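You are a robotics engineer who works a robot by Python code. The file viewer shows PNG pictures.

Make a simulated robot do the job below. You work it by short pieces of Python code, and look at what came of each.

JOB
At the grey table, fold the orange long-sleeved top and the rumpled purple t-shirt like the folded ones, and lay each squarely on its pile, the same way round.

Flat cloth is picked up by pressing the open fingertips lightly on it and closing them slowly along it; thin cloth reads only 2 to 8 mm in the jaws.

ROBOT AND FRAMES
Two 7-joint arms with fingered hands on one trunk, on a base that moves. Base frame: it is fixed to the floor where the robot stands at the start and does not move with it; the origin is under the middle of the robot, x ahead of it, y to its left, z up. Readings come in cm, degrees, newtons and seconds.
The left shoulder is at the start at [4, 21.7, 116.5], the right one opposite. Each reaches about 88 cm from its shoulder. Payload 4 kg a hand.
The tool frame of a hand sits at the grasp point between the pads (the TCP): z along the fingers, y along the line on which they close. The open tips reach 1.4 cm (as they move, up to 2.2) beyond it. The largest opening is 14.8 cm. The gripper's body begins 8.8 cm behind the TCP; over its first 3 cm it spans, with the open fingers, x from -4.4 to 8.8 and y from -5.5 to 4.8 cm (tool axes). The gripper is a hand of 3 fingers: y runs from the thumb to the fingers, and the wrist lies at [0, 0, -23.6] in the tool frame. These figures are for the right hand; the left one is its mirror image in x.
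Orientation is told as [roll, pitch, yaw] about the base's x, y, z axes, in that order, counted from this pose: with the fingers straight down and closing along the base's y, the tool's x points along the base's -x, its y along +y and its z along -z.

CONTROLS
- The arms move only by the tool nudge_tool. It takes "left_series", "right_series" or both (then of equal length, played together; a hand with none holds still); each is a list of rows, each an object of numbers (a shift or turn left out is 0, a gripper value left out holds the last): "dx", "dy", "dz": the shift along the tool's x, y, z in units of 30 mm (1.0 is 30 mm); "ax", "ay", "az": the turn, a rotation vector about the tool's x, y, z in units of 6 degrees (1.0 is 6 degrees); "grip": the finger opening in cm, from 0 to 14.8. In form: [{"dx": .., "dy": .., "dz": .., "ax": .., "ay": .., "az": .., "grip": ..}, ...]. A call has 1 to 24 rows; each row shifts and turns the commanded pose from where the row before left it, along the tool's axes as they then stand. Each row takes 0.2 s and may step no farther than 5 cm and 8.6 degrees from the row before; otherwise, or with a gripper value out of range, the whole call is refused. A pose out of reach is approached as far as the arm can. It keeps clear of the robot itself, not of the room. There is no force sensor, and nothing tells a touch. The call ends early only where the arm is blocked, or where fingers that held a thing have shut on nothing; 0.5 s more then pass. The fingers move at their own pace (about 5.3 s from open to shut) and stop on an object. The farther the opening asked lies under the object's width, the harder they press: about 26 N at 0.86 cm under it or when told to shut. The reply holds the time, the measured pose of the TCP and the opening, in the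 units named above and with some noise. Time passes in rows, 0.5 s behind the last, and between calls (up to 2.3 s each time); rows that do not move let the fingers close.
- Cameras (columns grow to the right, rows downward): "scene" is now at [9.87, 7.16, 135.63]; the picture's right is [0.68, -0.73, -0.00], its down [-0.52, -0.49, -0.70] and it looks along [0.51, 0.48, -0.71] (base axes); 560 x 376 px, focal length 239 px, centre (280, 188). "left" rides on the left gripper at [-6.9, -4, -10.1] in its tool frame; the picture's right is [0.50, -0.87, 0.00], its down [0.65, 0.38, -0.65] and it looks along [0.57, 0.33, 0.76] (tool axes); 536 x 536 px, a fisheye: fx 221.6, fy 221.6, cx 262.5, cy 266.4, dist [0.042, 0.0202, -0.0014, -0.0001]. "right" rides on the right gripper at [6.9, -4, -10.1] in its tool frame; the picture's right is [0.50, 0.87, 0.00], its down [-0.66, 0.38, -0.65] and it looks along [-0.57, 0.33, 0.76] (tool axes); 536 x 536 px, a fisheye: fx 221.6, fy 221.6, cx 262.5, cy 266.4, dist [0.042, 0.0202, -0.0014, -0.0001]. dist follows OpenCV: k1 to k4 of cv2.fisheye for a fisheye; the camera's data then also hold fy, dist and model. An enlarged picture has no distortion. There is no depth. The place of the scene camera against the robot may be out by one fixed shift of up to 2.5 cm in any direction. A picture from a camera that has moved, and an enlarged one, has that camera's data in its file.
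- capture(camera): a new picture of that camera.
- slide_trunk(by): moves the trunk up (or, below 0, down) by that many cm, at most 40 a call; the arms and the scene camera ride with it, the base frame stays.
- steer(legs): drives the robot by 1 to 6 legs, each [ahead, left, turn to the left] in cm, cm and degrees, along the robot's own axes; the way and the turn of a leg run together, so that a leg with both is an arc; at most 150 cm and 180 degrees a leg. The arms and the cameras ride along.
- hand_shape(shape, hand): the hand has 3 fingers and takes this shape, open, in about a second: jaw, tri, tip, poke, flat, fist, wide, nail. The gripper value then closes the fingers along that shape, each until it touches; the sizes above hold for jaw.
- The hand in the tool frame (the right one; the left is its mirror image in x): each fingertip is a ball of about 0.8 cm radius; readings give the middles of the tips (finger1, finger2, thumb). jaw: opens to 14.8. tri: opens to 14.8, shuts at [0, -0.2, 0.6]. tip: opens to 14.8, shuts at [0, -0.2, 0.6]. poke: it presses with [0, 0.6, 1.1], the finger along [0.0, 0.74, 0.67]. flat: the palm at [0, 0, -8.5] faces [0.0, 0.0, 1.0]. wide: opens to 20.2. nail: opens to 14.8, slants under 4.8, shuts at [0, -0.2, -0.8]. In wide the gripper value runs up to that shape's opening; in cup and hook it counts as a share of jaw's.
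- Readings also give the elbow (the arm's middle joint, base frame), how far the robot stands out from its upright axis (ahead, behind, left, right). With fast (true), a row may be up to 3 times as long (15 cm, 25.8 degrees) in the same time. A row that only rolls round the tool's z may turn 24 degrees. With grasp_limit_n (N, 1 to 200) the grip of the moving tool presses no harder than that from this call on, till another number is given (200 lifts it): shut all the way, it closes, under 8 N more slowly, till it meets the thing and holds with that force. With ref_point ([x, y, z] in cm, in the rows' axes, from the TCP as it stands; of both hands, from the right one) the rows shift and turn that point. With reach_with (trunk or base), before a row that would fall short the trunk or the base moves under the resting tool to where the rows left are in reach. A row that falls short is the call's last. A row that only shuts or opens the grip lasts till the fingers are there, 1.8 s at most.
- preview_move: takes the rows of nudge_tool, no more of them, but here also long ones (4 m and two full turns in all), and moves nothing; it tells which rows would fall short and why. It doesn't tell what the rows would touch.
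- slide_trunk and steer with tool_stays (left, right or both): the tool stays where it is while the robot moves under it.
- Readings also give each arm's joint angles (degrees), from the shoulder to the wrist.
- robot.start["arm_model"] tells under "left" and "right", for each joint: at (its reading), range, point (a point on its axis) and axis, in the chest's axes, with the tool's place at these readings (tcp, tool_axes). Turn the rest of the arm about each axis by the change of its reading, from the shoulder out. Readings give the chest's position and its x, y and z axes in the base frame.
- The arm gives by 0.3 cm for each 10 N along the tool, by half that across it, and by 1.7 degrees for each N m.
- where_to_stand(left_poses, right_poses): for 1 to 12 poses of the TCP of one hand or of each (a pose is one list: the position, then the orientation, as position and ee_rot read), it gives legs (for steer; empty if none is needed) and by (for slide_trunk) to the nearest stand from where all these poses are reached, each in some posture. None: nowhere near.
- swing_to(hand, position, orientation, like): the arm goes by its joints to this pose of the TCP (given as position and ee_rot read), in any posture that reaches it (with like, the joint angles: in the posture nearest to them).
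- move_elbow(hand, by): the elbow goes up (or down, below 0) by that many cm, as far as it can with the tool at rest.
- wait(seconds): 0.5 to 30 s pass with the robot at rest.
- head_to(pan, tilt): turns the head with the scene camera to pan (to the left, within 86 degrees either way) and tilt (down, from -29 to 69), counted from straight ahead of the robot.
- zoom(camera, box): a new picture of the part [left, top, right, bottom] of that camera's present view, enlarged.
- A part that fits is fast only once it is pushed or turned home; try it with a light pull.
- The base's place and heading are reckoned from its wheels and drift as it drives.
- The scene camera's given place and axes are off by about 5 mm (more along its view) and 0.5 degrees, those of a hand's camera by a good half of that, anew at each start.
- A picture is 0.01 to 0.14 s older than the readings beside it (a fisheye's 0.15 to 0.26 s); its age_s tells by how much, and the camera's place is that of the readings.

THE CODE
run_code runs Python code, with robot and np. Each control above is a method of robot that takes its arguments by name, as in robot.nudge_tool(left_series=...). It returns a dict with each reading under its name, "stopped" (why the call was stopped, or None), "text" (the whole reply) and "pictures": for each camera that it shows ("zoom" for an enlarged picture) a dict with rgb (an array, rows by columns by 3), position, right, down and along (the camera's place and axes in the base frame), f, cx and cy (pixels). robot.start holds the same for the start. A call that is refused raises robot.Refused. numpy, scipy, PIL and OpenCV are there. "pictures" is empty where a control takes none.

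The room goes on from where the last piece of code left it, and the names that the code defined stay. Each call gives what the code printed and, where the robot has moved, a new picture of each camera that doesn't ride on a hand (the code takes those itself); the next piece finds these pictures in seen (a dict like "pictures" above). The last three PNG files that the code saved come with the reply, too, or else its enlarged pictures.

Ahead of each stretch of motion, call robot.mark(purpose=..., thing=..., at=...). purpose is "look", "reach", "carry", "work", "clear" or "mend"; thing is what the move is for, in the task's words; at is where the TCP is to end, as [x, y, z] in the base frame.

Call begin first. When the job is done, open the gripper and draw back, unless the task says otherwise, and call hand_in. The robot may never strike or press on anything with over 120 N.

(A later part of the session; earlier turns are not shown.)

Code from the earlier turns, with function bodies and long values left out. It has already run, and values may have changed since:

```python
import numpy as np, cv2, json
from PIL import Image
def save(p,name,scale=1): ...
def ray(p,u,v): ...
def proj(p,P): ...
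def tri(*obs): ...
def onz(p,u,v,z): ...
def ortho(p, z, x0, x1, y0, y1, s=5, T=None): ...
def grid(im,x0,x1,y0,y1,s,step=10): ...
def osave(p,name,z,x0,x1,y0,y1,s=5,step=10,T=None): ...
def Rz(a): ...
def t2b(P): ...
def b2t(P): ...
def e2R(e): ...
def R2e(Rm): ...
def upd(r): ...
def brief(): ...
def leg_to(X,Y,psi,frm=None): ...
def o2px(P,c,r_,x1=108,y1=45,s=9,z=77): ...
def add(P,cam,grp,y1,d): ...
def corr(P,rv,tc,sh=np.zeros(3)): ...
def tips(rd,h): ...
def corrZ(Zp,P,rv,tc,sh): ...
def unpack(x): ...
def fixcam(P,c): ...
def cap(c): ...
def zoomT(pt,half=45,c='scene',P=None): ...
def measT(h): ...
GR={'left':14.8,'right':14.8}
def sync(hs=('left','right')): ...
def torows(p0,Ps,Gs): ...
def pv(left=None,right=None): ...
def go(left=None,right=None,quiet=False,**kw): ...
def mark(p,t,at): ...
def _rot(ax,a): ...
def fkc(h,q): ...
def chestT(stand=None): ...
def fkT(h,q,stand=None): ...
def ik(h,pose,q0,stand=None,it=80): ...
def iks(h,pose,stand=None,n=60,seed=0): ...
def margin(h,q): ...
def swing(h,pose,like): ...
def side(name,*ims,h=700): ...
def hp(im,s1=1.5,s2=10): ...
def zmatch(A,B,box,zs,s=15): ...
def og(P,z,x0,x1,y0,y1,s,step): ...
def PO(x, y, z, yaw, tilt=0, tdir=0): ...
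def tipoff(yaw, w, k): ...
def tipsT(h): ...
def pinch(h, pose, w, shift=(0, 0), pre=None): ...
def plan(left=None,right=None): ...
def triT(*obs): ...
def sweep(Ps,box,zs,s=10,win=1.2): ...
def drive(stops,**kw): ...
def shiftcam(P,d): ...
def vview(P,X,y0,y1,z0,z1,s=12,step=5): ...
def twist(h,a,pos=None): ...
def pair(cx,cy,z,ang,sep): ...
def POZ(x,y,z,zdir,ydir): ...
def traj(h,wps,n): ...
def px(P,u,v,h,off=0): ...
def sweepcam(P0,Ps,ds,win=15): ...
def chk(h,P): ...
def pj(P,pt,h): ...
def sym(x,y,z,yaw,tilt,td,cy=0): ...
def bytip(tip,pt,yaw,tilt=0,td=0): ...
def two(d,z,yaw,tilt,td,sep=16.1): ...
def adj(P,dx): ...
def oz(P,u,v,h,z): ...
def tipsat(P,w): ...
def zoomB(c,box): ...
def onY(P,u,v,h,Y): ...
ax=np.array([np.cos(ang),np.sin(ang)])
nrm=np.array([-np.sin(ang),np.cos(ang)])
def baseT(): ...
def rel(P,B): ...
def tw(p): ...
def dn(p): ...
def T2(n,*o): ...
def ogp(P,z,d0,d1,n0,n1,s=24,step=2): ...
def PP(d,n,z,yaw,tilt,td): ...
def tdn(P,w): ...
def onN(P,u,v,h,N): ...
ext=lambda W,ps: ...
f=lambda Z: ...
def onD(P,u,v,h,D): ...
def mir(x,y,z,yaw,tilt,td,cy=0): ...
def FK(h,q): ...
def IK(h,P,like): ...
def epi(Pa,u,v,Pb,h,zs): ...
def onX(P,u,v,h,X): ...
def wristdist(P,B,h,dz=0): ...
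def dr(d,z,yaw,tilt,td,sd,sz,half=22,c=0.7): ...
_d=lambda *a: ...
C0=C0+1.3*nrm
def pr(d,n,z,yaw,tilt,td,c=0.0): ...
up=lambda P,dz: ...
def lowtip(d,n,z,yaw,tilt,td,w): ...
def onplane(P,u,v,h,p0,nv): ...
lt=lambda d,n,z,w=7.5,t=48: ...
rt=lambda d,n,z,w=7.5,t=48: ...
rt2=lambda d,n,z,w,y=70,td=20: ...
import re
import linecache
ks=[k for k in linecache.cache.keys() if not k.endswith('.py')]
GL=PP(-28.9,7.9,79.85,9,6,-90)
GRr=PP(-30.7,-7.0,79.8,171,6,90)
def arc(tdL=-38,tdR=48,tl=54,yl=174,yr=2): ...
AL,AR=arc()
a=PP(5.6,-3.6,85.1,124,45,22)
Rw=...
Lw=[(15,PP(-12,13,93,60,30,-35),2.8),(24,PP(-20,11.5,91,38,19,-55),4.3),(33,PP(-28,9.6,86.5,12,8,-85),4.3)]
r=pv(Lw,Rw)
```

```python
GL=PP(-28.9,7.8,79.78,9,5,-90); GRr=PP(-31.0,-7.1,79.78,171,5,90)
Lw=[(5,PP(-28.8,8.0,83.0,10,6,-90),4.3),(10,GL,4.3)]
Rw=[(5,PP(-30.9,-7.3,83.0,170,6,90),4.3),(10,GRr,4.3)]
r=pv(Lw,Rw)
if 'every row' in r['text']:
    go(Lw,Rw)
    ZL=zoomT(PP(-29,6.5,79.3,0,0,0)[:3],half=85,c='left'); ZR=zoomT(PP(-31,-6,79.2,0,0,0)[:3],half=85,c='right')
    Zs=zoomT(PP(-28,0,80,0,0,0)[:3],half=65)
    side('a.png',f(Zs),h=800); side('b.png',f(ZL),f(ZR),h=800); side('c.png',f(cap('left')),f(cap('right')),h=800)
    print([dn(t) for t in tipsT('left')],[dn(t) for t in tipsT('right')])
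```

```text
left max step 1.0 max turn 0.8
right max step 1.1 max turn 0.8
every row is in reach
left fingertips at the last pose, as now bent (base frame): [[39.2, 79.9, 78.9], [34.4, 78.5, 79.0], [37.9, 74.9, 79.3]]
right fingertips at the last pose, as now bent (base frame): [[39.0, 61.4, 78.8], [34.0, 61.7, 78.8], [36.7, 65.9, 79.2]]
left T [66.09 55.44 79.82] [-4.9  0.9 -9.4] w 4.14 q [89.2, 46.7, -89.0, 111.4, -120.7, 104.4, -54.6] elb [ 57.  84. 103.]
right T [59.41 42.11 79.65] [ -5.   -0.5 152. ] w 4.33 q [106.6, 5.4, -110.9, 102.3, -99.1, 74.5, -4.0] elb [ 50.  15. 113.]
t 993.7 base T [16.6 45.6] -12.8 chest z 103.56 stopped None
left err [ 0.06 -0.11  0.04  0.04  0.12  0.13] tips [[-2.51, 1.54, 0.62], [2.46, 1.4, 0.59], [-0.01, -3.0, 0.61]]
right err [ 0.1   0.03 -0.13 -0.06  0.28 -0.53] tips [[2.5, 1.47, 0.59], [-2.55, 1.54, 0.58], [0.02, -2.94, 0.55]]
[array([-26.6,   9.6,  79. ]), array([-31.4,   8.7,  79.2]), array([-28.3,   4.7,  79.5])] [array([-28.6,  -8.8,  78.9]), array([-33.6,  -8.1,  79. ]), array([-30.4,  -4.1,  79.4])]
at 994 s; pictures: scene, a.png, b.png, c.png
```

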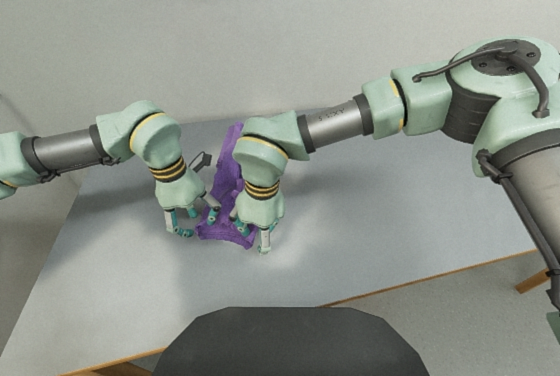

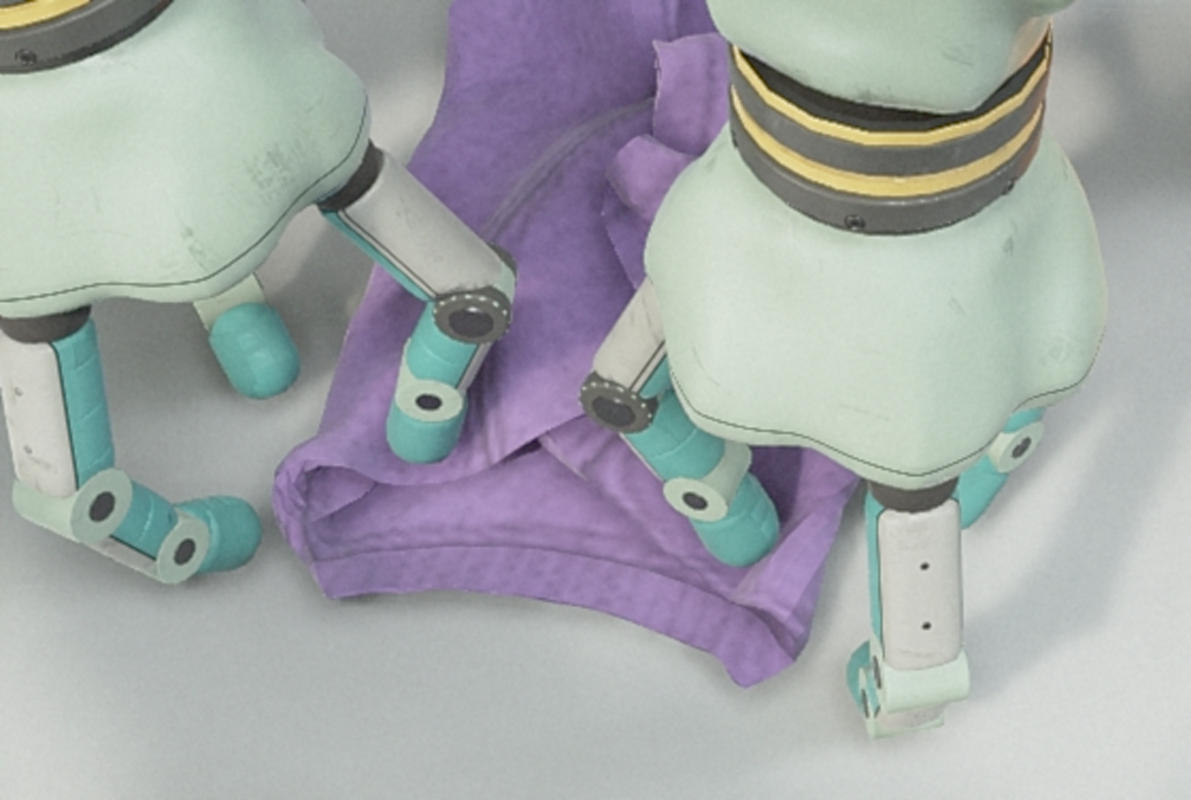

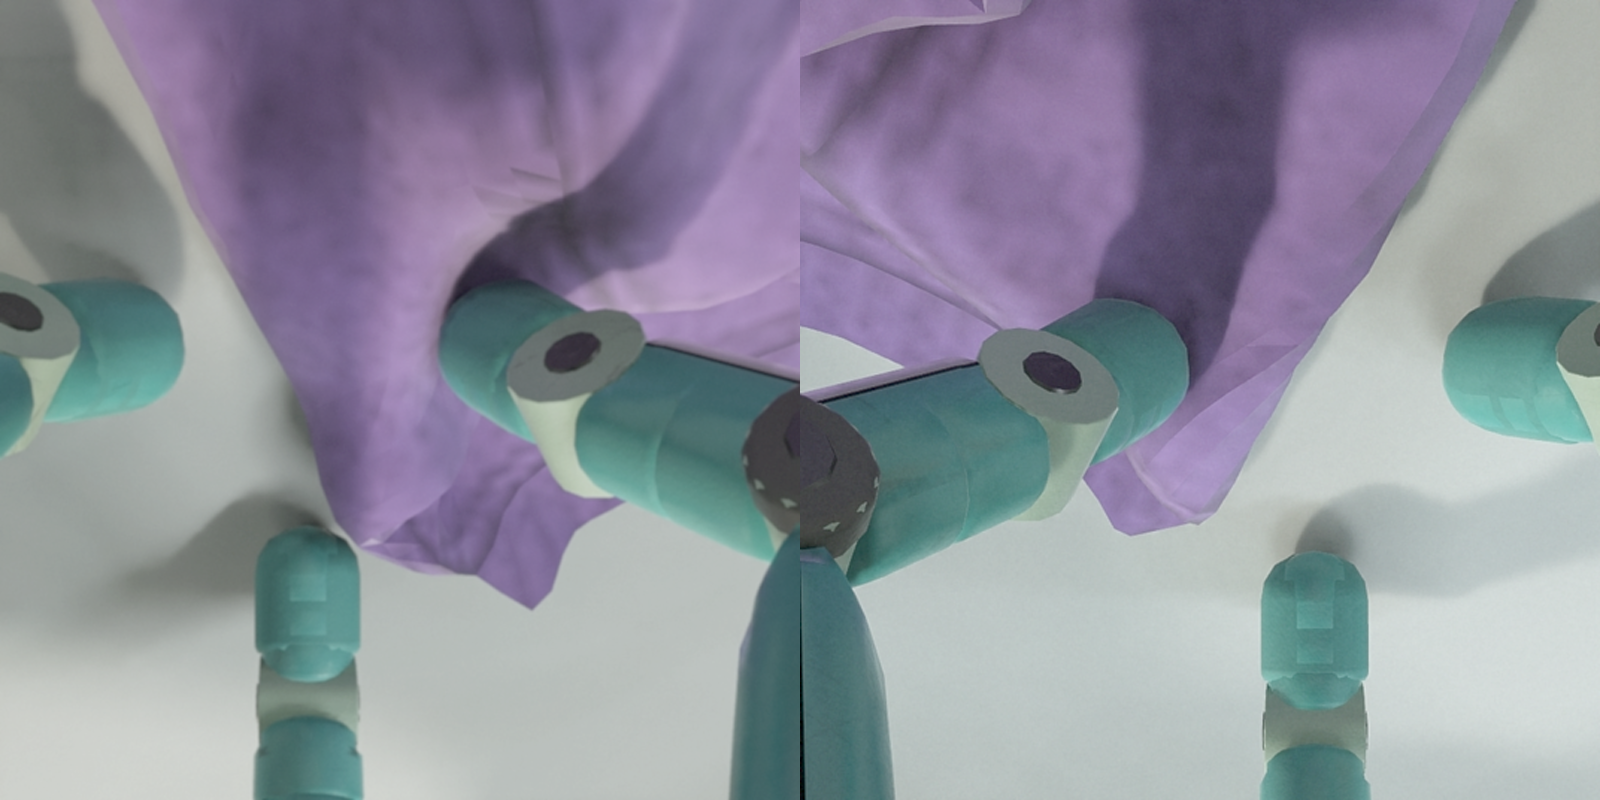

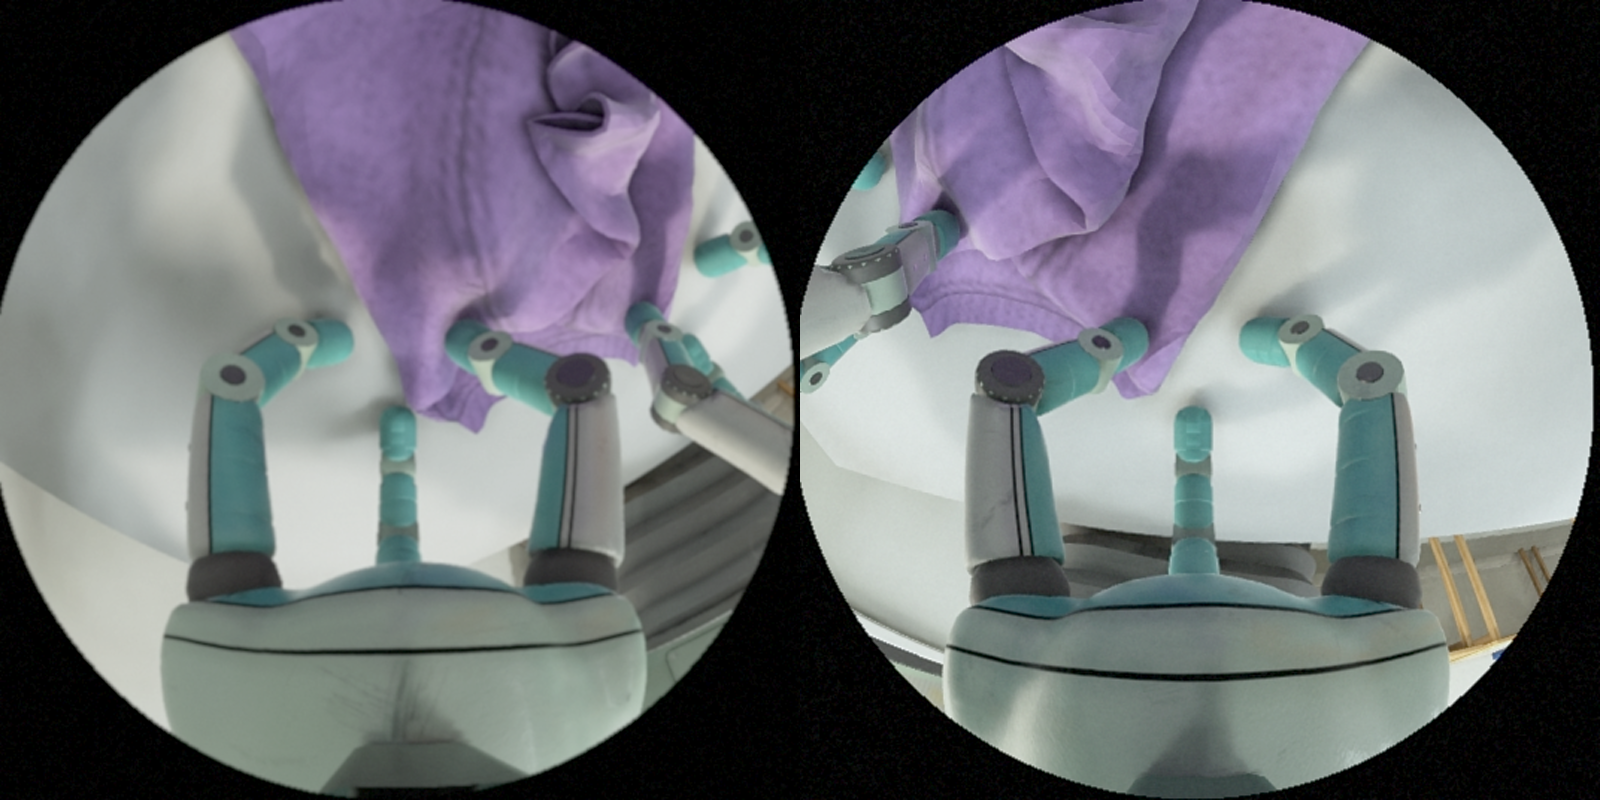

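```python
Lw=[(1,PP(-28.9,7.75,79.6,9,4,-90),0),(8,PP(-28.9,7.0,79.52,9,3,-90),0),(11,PP(-28.9,7.0,79.52,9,3,-90),0)]
Rw=[(1,PP(-31.0,-7.05,79.68,171,4,90),0),(8,PP(-31.0,-6.3,79.58,171,3,90),0),(11,PP(-31.0,-6.3,79.58,171,3,90),0)]
mark('work','purple t-shirt: pinch the shoulders',Lw[-1][1])
go(Lw,Rw); GR['left']=GR['right']=0
ZL=zoomT(PP(-29,6.5,79.3,0,0,0)[:3],half=85,c='left'); ZR=zoomT(PP(-31,-6,79.2,0,0,0)[:3],half=85,c='right')
Zs=zoomT(PP(-28,0,80,0,0,0)[:3],half=65)
side('a.png',f(Zs),h=800); side('b.png',f(ZL),f(ZR),h=800)
print([dn(t) for t in tipsT('left')],[dn(t) for t in tipsT('right')])
```

```text
left T [65.79 54.59 79.69] [-3.1  0.5 -9.4] w 0.67 q [89.8, 44.6, -89.9, 111.7, -122.2, 105.5, -52.7] elb [ 58.  83. 104.]
right T [59.65 42.92 79.54] [ -3.   -0.2 152.1] w 0.86 q [106.7, 2.6, -111.3, 99.3, -98.0, 76.4, -5.5] elb [ 50.  17. 113.]
t 996.5 base T [16.6 45.6] -12.8 chest z 103.56 stopped None
left err [ 0.02 -0.2   0.17 -0.14  0.03  0.11] tips [[-0.51, 0.01, 0.58], [0.42, -0.11, 0.64], [-0.1, -1.72, 0.53]]
right err [ 0.08  0.07 -0.04 -0.04  0.27 -0.41] tips [[0.54, -0.17, 0.58], [-0.43, -0.13, 0.63], [0.01, -1.66, 0.41]]
[array([-28.3,   6.9,  79.1]), array([-29.3,   6.6,  79.1]), array([-28.5,   5.2,  79.3])] [array([-30.4,  -6.1,  79. ]), array([-31.4,  -6. ,  78.9]), array([-30.7,  -4.6,  79.2])]
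at 997 s; pictures: scene, a.png, b.png
```

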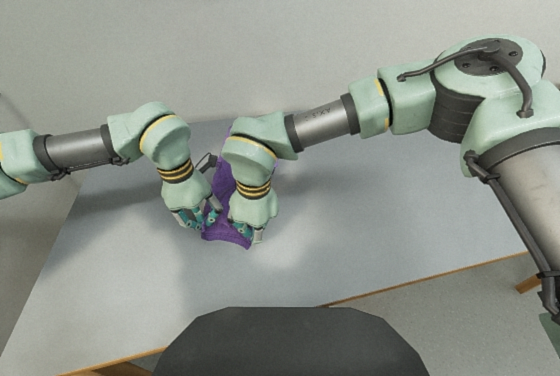

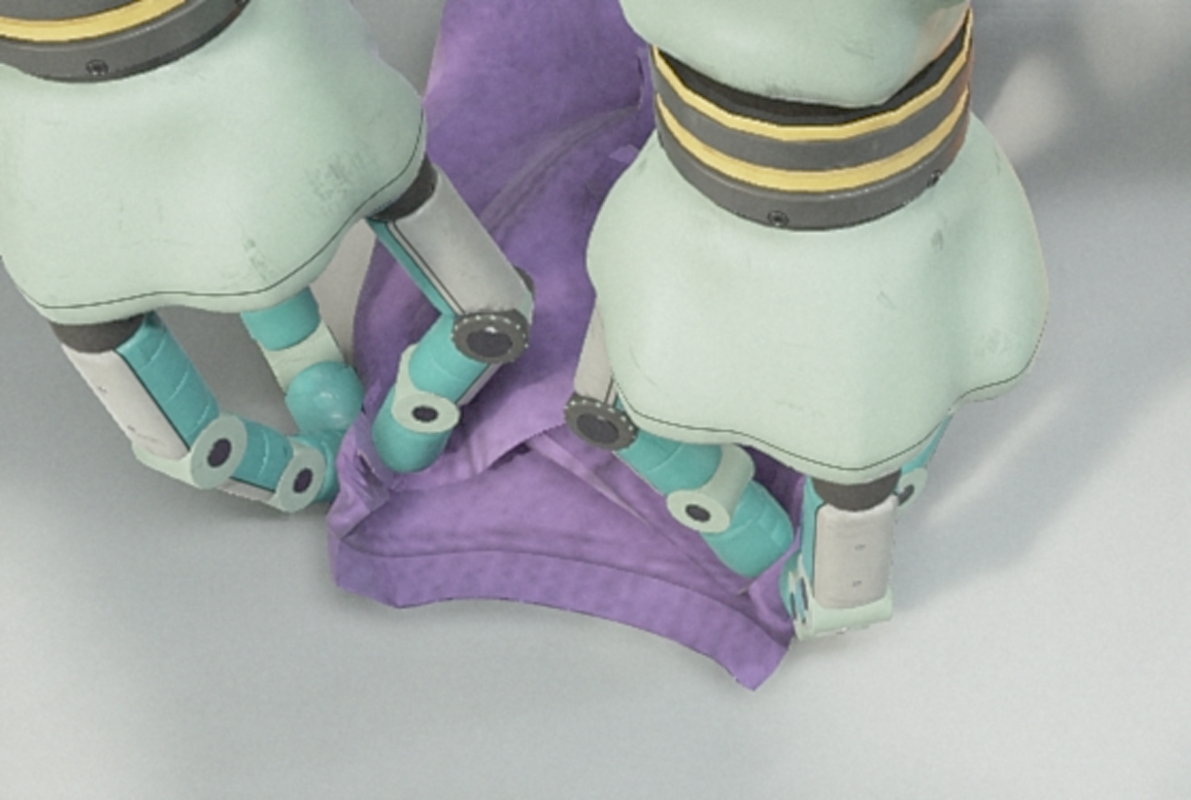

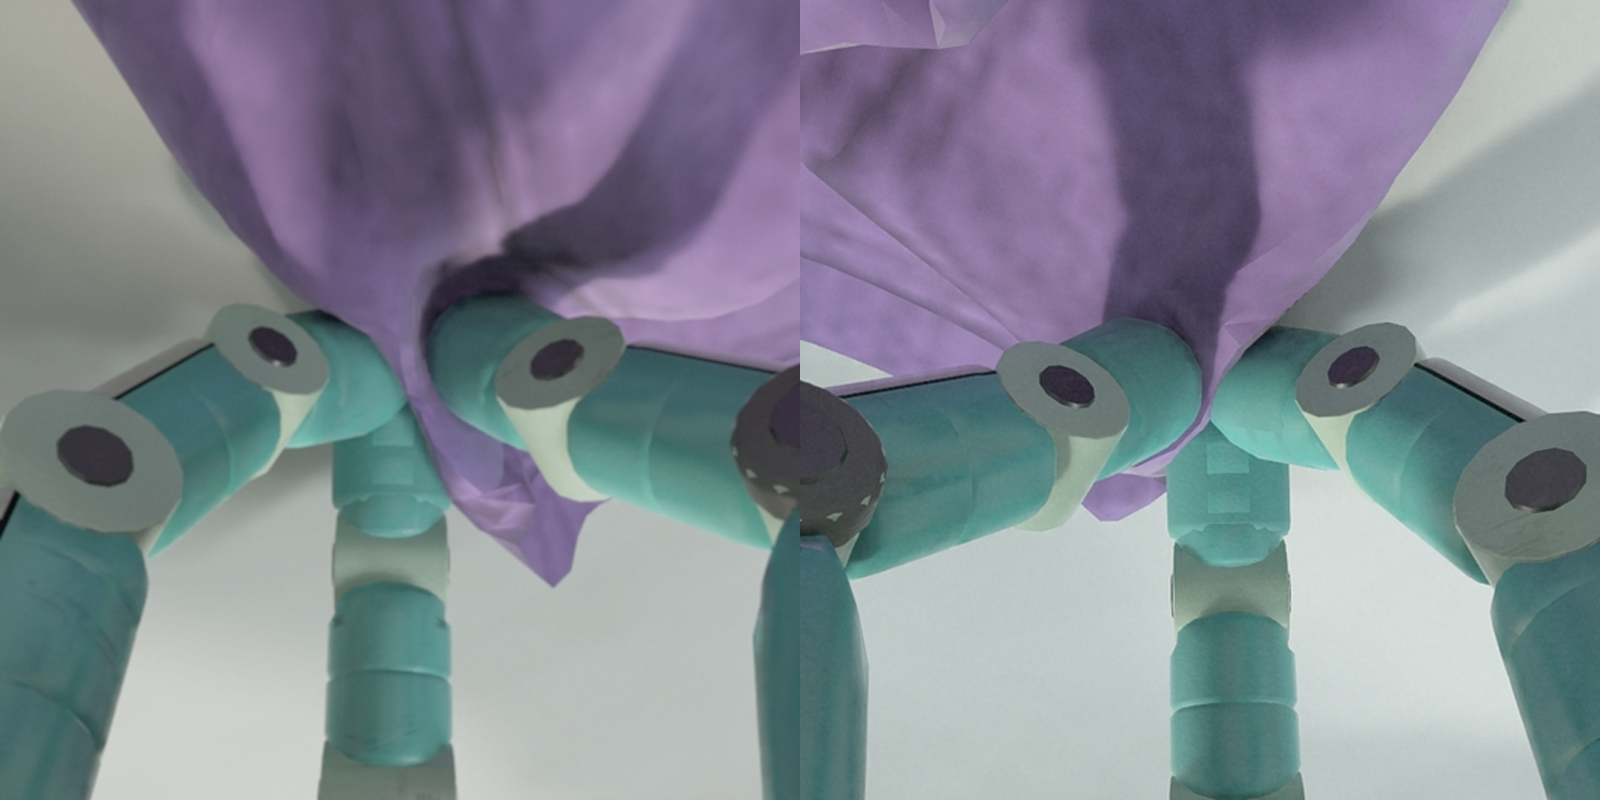

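```python
def arcp(th,R,n,yaw,tilt,td): 
    t=np.radians(th); return PP(-11-R*np.cos(t),n,82+R*np.sin(t),yaw,tilt,td)
Lw=[(4,arcp(8,17.3,6.9,18,14,-90)),(10,arcp(40,17,6.7,50,36,-84)),(16,arcp(70,16.8,6.6,80,48,-74)),(21,arcp(95,16.8,6.6,103,52,-64)),(26,arcp(120,17,6.6,128,54,-54))]
Rw=[(4,arcp(7,19.3,-6.2,162,14,90)),(10,arcp(38,18.7,-6.1,130,36,86)),(16,arcp(69,18.2,-6.1,100,48,78)),(21,arcp(95,17.8,-6.2,76,52,70)),(26,arcp(120,17.8,-6.2,50,54,62))]
r=pv(Lw,Rw)
if 'every row' in r['text']:
    mark('work','purple t-shirt: fold in half',PP(6.5,6.6,86.8,0,0,0))
    go(Lw,Rw)
    Zs=zoomT(PP(-5,0,88,0,0,0)[:3],half=85); L=cap('left'); R=cap('right')
    side('a.png',f(Zs),h=900); side('b.png',f(L),f(R),h=800)
```

```text
left max step 1.9 max turn 7.2
right max step 2.0 max turn 7.3
every row is in reach
left fingertips at the last pose, as now bent (base frame): [[63.6, 79.4, 95.9], [64.1, 79.0, 96.5], [65.0, 80.4, 96.3]]
right fingertips at the last pose, as now bent (base frame): [[65.2, 66.9, 96.6], [65.6, 67.3, 97.3], [66.7, 66.2, 96.8]]
left T [90.81 46.09 96.63] [  2.6  54.1 111.2] w 0.65 q [84.5, 33.1, -59.1, 57.7, -98.7, 79.6, 29.1] elb [ 61.  76. 102.]
right T [87.01 33.7  97.29] [ 15.3 -52.3  23.9] w 0.86 q [96.1, 18.3, -85.9, 65.8, -91.6, 51.7, 76.3] elb [ 48.   8. 108.]
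t 1002.9 base T [16.6 45.6] -12.8 chest z 103.53 stopped None
left err [ 0.12  0.06 -0.09 -0.15  0.15  0.3 ] tips [[-0.76, -0.14, 0.64], [0.28, -0.06, 0.61], [-0.1, -1.72, 0.53]]
right err [ 0.01 -0.07 -0.13 -0.67  0.01  0.28] tips [[0.6, -0.12, 0.63], [-0.43, -0.13, 0.63], [-0.05, -1.63, 0.36]]
at 1003 s; pictures: scene, a.png, b.png
```

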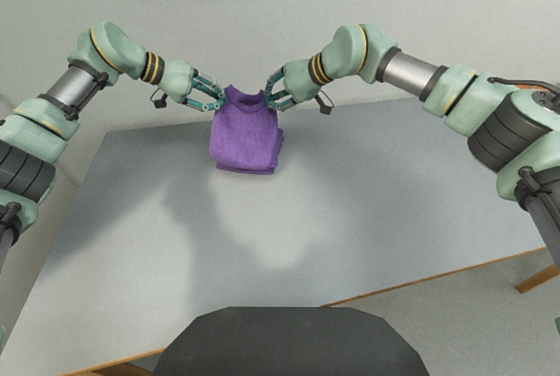

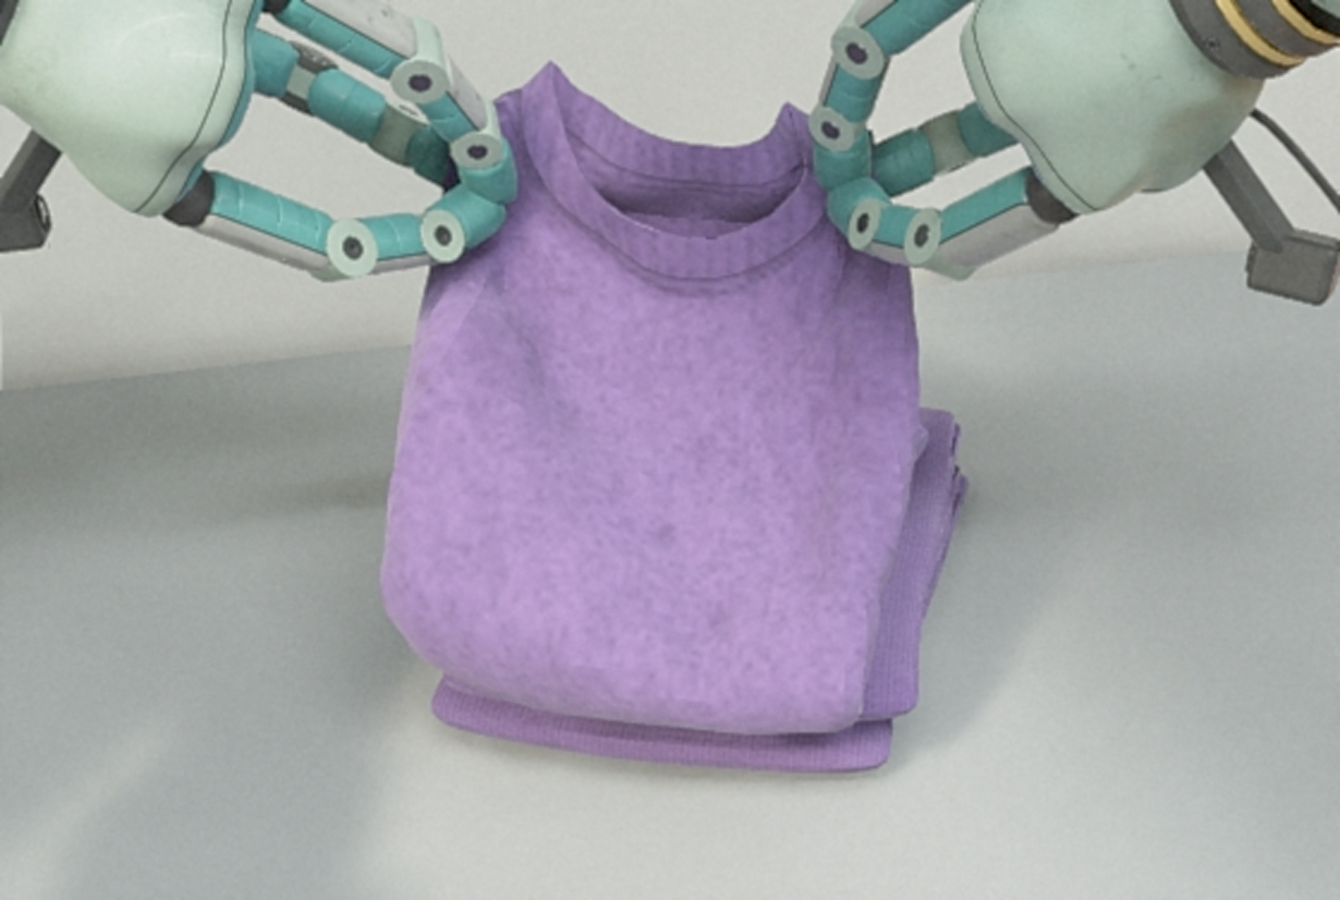

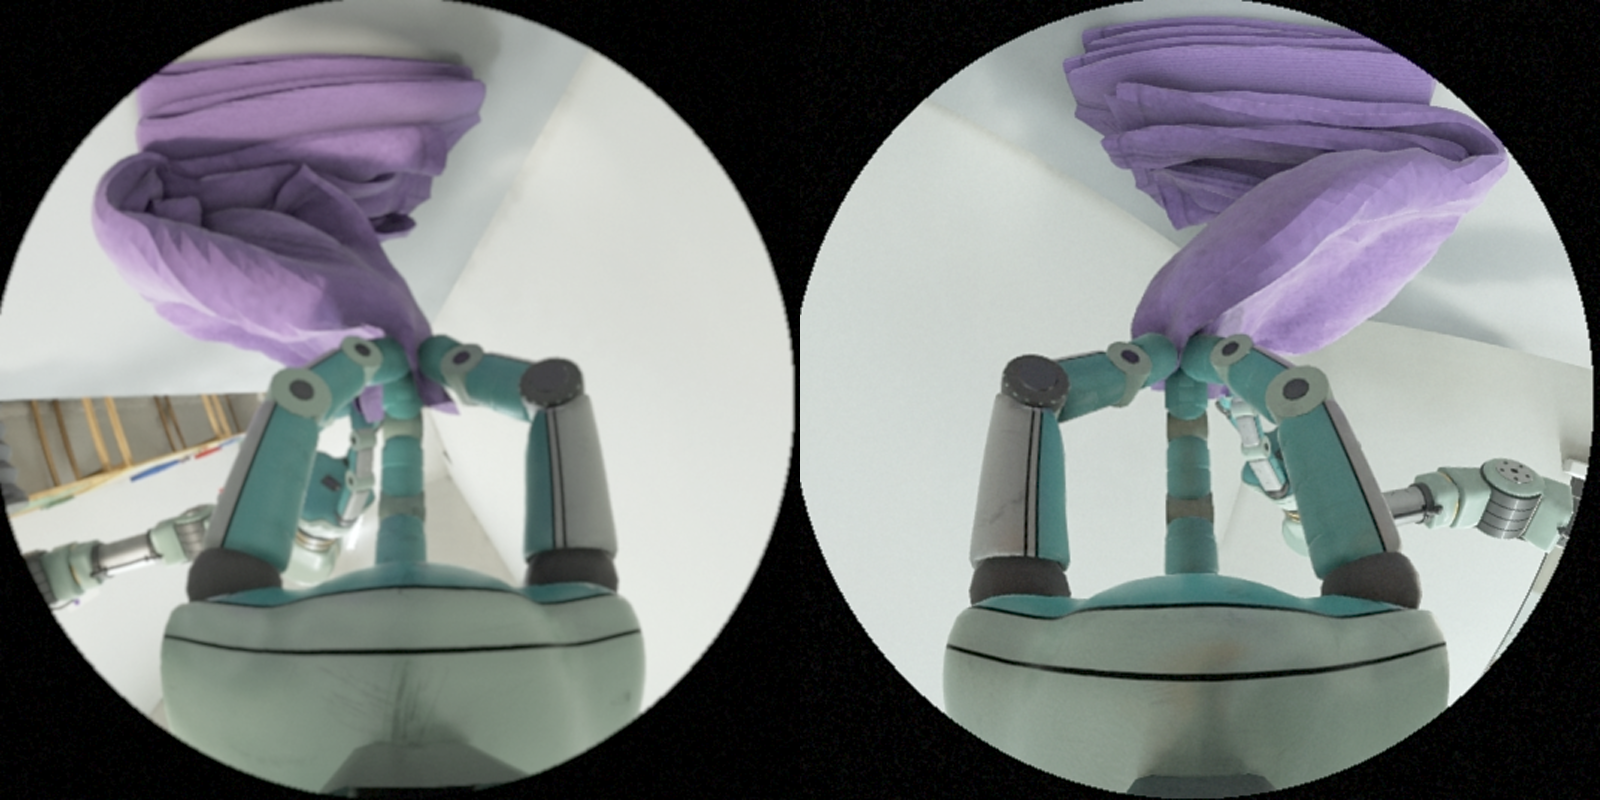

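```python
def onn(P,u,v,h,n):
    a=dn3(P,u,v,h,80.); b=dn3(P,u,v,h,90.); t=(n-a[1])/(b[1]-a[1]); return (a+t*(b-a)).round(1)
def dn3(P,u,v,h,z):
    k=np.asarray(P['rgb']).shape[0]/h; p=b2t(onz(P,u*k,v*k,z)); v=p[:2]-C0; return np.array([v@ax,v@nrm,p[2]])
for nm,(u,v) in dict(foldout=(96,200),foldlow=(140,153),foldin=(112,195),top=(200,270),pilenear=(137,130),pilefar=(480,82),hemcorner=(447,130),loopTop=(305,165)).items(): print('L',nm,onn(L,u,v,800,7.5))
for nm,(u,v) in dict(foldout=(1508,152),foldlow=(1450,108),pilenear=(1430,80),pilefar=(1065,62),hem=(1120,83),top=(1400,200)).items(): print('R',nm,onn(R,u-800,v,800,-7.3))
for nm,(u,v) in dict(l=(382,580),l2=(440,675),r=(860,720),r2=(880,600),pl=(435,715),pr=(888,765),pr2=(915,705)).items(): print(nm,[dn(oz(Zs,u,v,900,z)).tolist() for z in(79.5,82,84,86)])
ZL=zoomB('left',[40,20,340,240]); ZR=zoomB('right',[160,0,490,240]); side('b.png',f(ZL),f(ZR),h=640)
```

```text
L foldout [-11.5   7.5  85.2]
L foldlow [-9.4  7.5 83.4]
L foldin [-10.8   7.5  85.3]
L top [-7.9  7.5 90.3]
L pilenear [-9.4  7.5 81.7]
L pilefar [11.4  7.5 79.8]
L hemcorner [ 5.7  7.5 85. ]
L loopTop [-2.7  7.5 86.6]
R foldout [-13.4  -7.3  84.7]
R foldlow [-10.8  -7.3  83. ]
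R pilenear [-9.9 -7.3 81.4]
R pilefar [11.6 -7.3 78.6]
R hem [ 5.7 -7.3 82.3]
R top [-8.8 -7.3 88.9]
l [[-2.2, 13.1, 79.5], [-5.4, 11.5, 82.0], [-8.0, 10.3, 84.0], [-10.6, 9.1, 86.0]]
l2 [[-7.8, 9.1, 79.5], [-10.7, 7.8, 82.0], [-13.0, 6.7, 84.0], [-15.4, 5.7, 86.0]]
r [[-8.6, -6.9, 79.5], [-11.4, -7.3, 82.0], [-13.8, -7.5, 84.0], [-16.1, -7.9, 86.0]]
r2 [[-1.4, -6.8, 79.5], [-4.6, -7.1, 82.0], [-7.3, -7.5, 84.0], [-9.9, -7.8, 86.0]]
pl [[-10.0, 8.7, 79.5], [-12.8, 7.4, 82.0], [-15.1, 6.4, 84.0], [-17.2, 5.3, 86.0]]
pr [[-10.9, -8.2, 79.5], [-13.7, -8.5, 82.0], [-15.9, -8.8, 84.0], [-18.0, -9.0, 86.0]]
pr2 [[-7.6, -8.7, 79.5], [-10.4, -9.1, 82.0], [-12.8, -9.3, 84.0], [-15.2, -9.6, 86.0]]
at 1006 s; pictures: b.png
```

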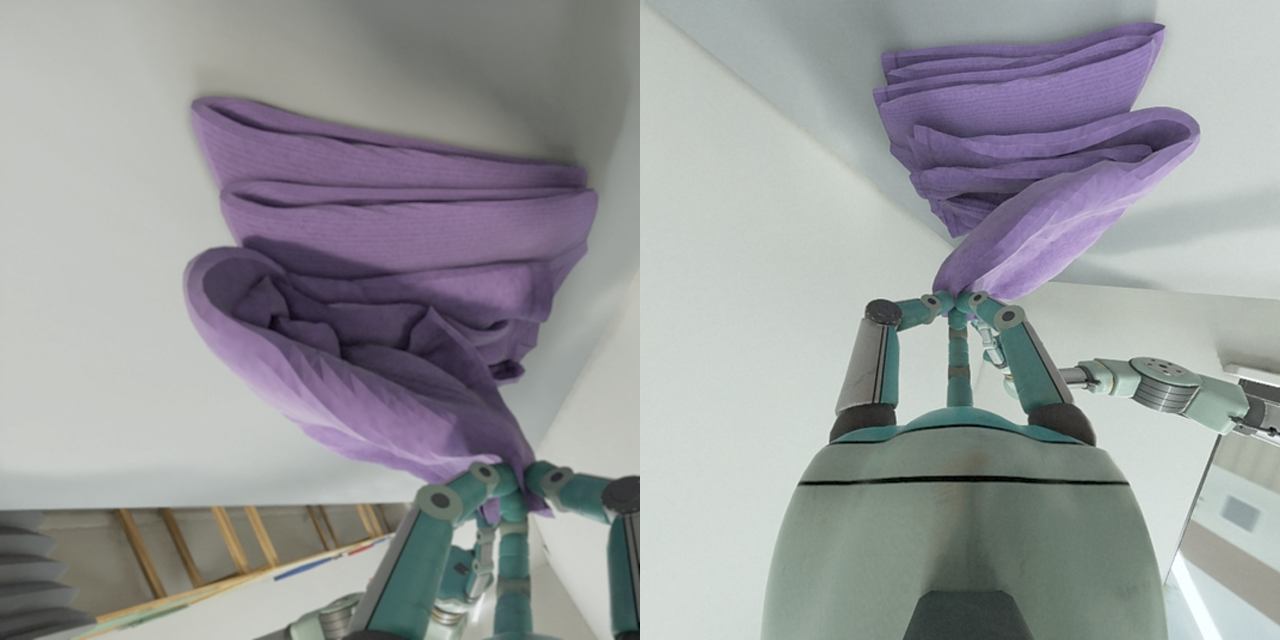

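```python
Lw=[(5,PP(2.6,6.6,92.6,160,54,-45)),(9,PP(5.3,6.5,89.3,182,54,-40)),(13,PP(6.2,6.5,86.8,193,54,-38))]
Rw=[(5,PP(3.3,-6.2,93.0,20,54,54)),(9,PP(6.3,-6.3,89.3,0,54,49)),(13,PP(7.3,-6.3,86.5,-9,54,47))]
r=pv(Lw,Rw)
if 'every row' in r['text']:
    go(Lw,Rw)
    Zs=zoomT(PP(-1,0,84,0,0,0)[:3],half=60); L=cap('left'); R=cap('right')
    side('a.png',f(Zs),h=900); side('b.png',f(L),f(R),h=800)
    Image.fromarray(ogp(Zs,85.5,-16,16,-14,14,26).astype(np.uint8)).save('c.png')
```

```text
left max step 1.7 max turn 7.7
right max step 1.8 max turn 7.2
every row is in reach
left fingertips at the last pose, as now bent (base frame): [[72.1, 79.9, 85.9], [72.8, 80.3, 86.4], [72.4, 81.5, 85.3]]
right fingertips at the last pose, as now bent (base frame): [[74.4, 68.1, 85.8], [75.2, 67.8, 86.2], [75.0, 66.6, 85.2]]
left T [99.   43.24 86.75] [  46.7   30.7 -171.8] w 0.65 q [78.4, 20.2, -54.7, 37.8, -107.4, 63.3, 84.0] elb [62. 68. 98.]
right T [95.89 30.61 86.43] [ 48.6 -27.2 -40. ] w 0.86 q [86.3, 4.9, -85.8, 37.0, -93.9, 41.9, 119.3] elb [ 51.  16. 101.]
t 1012.5 base T [16.6 45.6] -12.8 chest z 103.47 stopped None
left err [ 0.1   0.06 -0.05 -0.23  0.09  0.15] tips [[-0.74, -0.21, 0.56], [0.16, -0.11, 0.62], [-0.1, -1.72, 0.53]]
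right err [ 0.   -0.08 -0.07 -0.17 -0.3  -0.13] tips [[0.6, -0.12, 0.63], [-0.43, -0.13, 0.63], [-0.05, -1.63, 0.36]]
at 1013 s; pictures: scene, a.png, b.png, c.png
```

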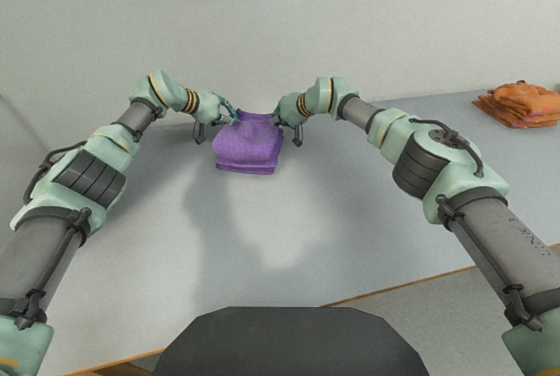

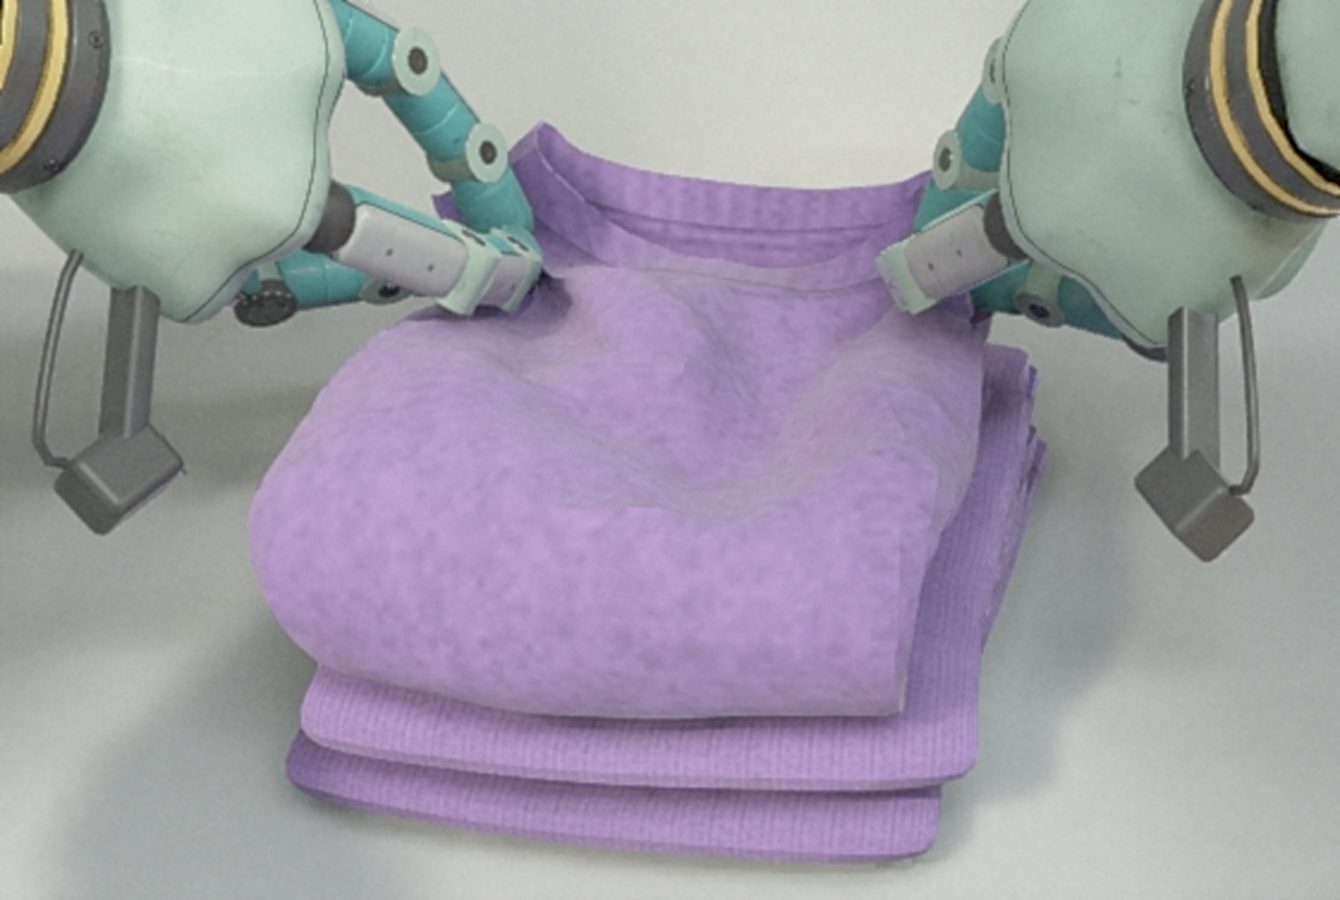

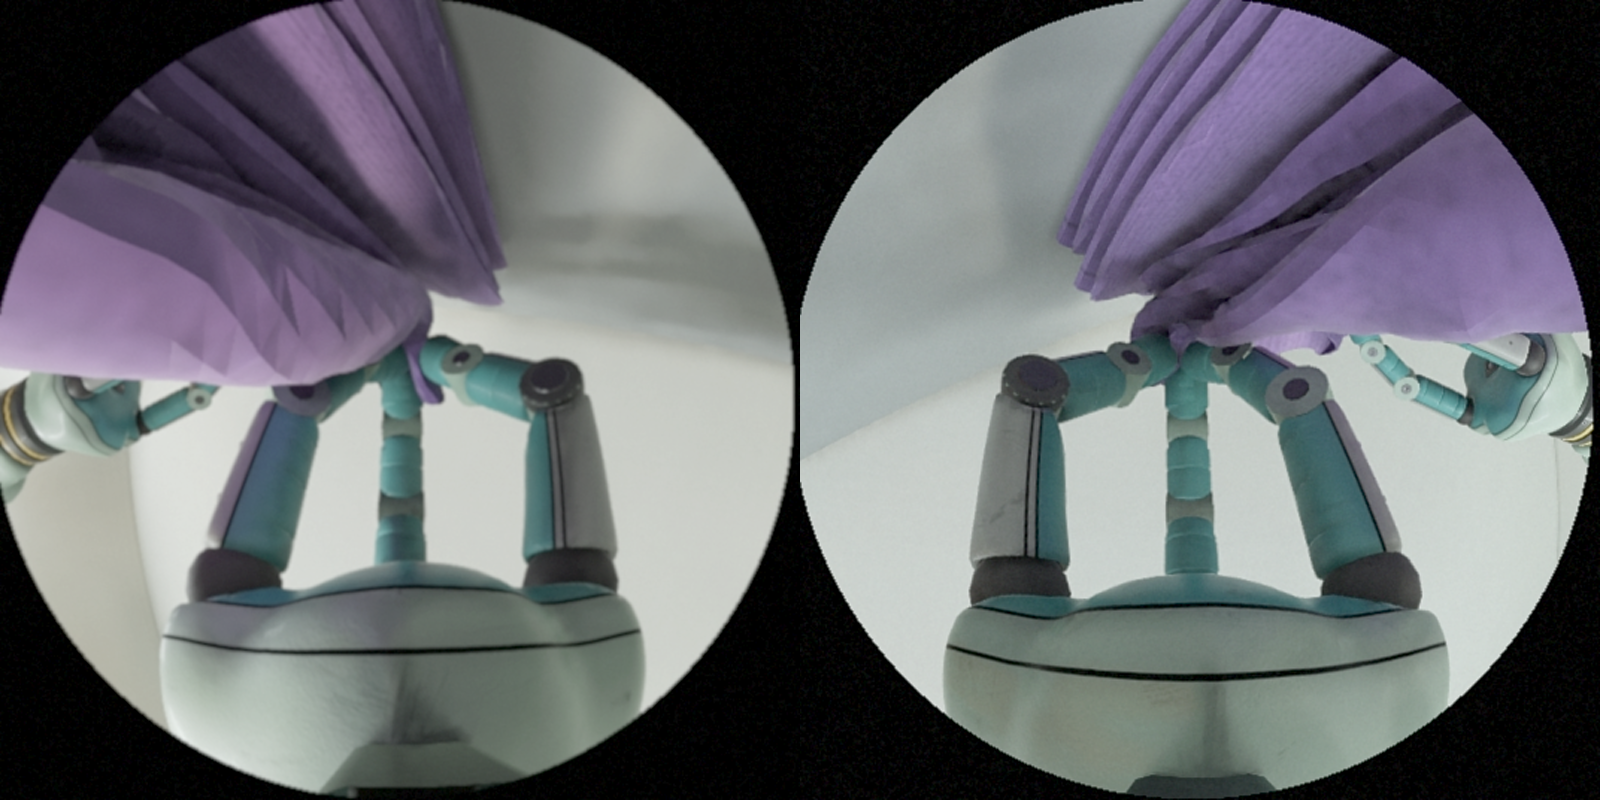

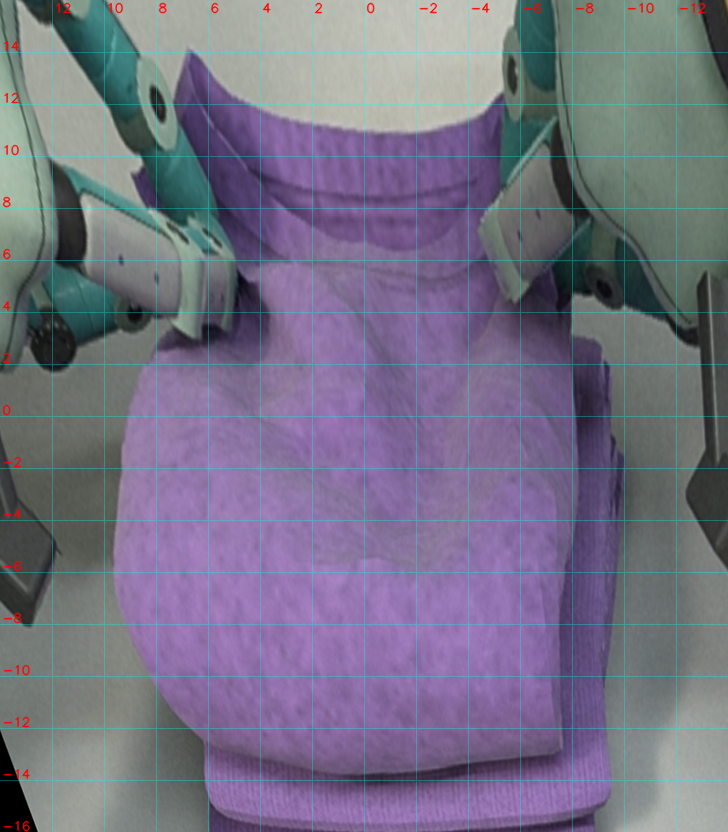

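```python
a=PP(6.9,6.7,86.1,193,54,-37); b=PP(7.8,-6.5,85.7,-9,54,46)
Lw=[(3,a,0),(4,a,2.6),(8,PP(6.9,7.0,86.2,193,54,-37),2.6),(11,PP(6.8,9.2,86.9,190,54,-37),3.0),(14,PP(5.8,12.0,89.0,185,53,-37),3.0),(20,PP(0,15,96,160,48,-38),3.0)]
Rw=[(3,b,0),(4,b,2.6),(8,PP(7.8,-6.8,85.8,-9,54,46),2.6),(11,PP(7.7,-9.0,86.5,-7,54,46),3.0),(14,PP(6.6,-11.8,88.7,-3,53,46),3.0),(20,PP(0,-15,96,20,48,46),3.0)]
r=pv(Lw,Rw)
if 'every row' in r['text']:
    go(Lw[:1],Rw[:1],quiet=True)
    mark('clear','purple t-shirt',Lw[-1][1])
    go([(n-3,p,g) for n,p,g in Lw[1:]],[(n-3,p,g) for n,p,g in Rw[1:]])
    Zs=zoomT(PP(-1,0,84,0,0,0)[:3],half=55); L=cap('left'); R=cap('right')
    side('a.png',f(Zs),h=900); side('b.png',f(L),f(R),h=800)
    Image.fromarray(ogp(Zs,85,-16,16,-14,14,26).astype(np.uint8)).save('c.png')
```

```text
left max step 2.2 max turn 5.7
right max step 2.3 max turn 5.4
every row is in reach
left fingertips at the last pose, as now bent (base frame): [[65.0, 88.2, 95.0], [65.6, 88.0, 95.6], [66.0, 89.5, 95.2]]
right fingertips at the last pose, as now bent (base frame): [[68.0, 58.4, 95.1], [68.8, 58.6, 95.8], [69.1, 57.1, 95.2]]
left T [95.76 53.23 95.93] [ 19.1  44.7 149.7] w 2.9 q [88.1, 34.3, -62.0, 50.8, -107.7, 80.0, 54.0] elb [ 60.  77. 104.]
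right T [86.09 24.76 96.01] [ 25.9 -42.   -8.9] w 3.04 q [101.5, 25.7, -94.7, 73.6, -102.4, 52.9, 112.6] elb [ 45.   3. 110.]
t 1019.5 base T [16.6 45.6] -12.8 chest z 103.47 stopped None
left err [ 0.04  0.03 -0.07  0.16 -0.27  0.3 ] tips [[-1.95, 1.22, 0.52], [1.98, 1.2, 0.59], [0.06, -2.28, 0.63]]
right err [-0.11  0.    0.01 -0.06 -0.09 -0.31] tips [[2.05, 1.28, 0.64], [-2.01, 1.14, 0.61], [-0.03, -2.32, 0.53]]
at 1019 s; pictures: scene, a.png, b.png, c.png
```

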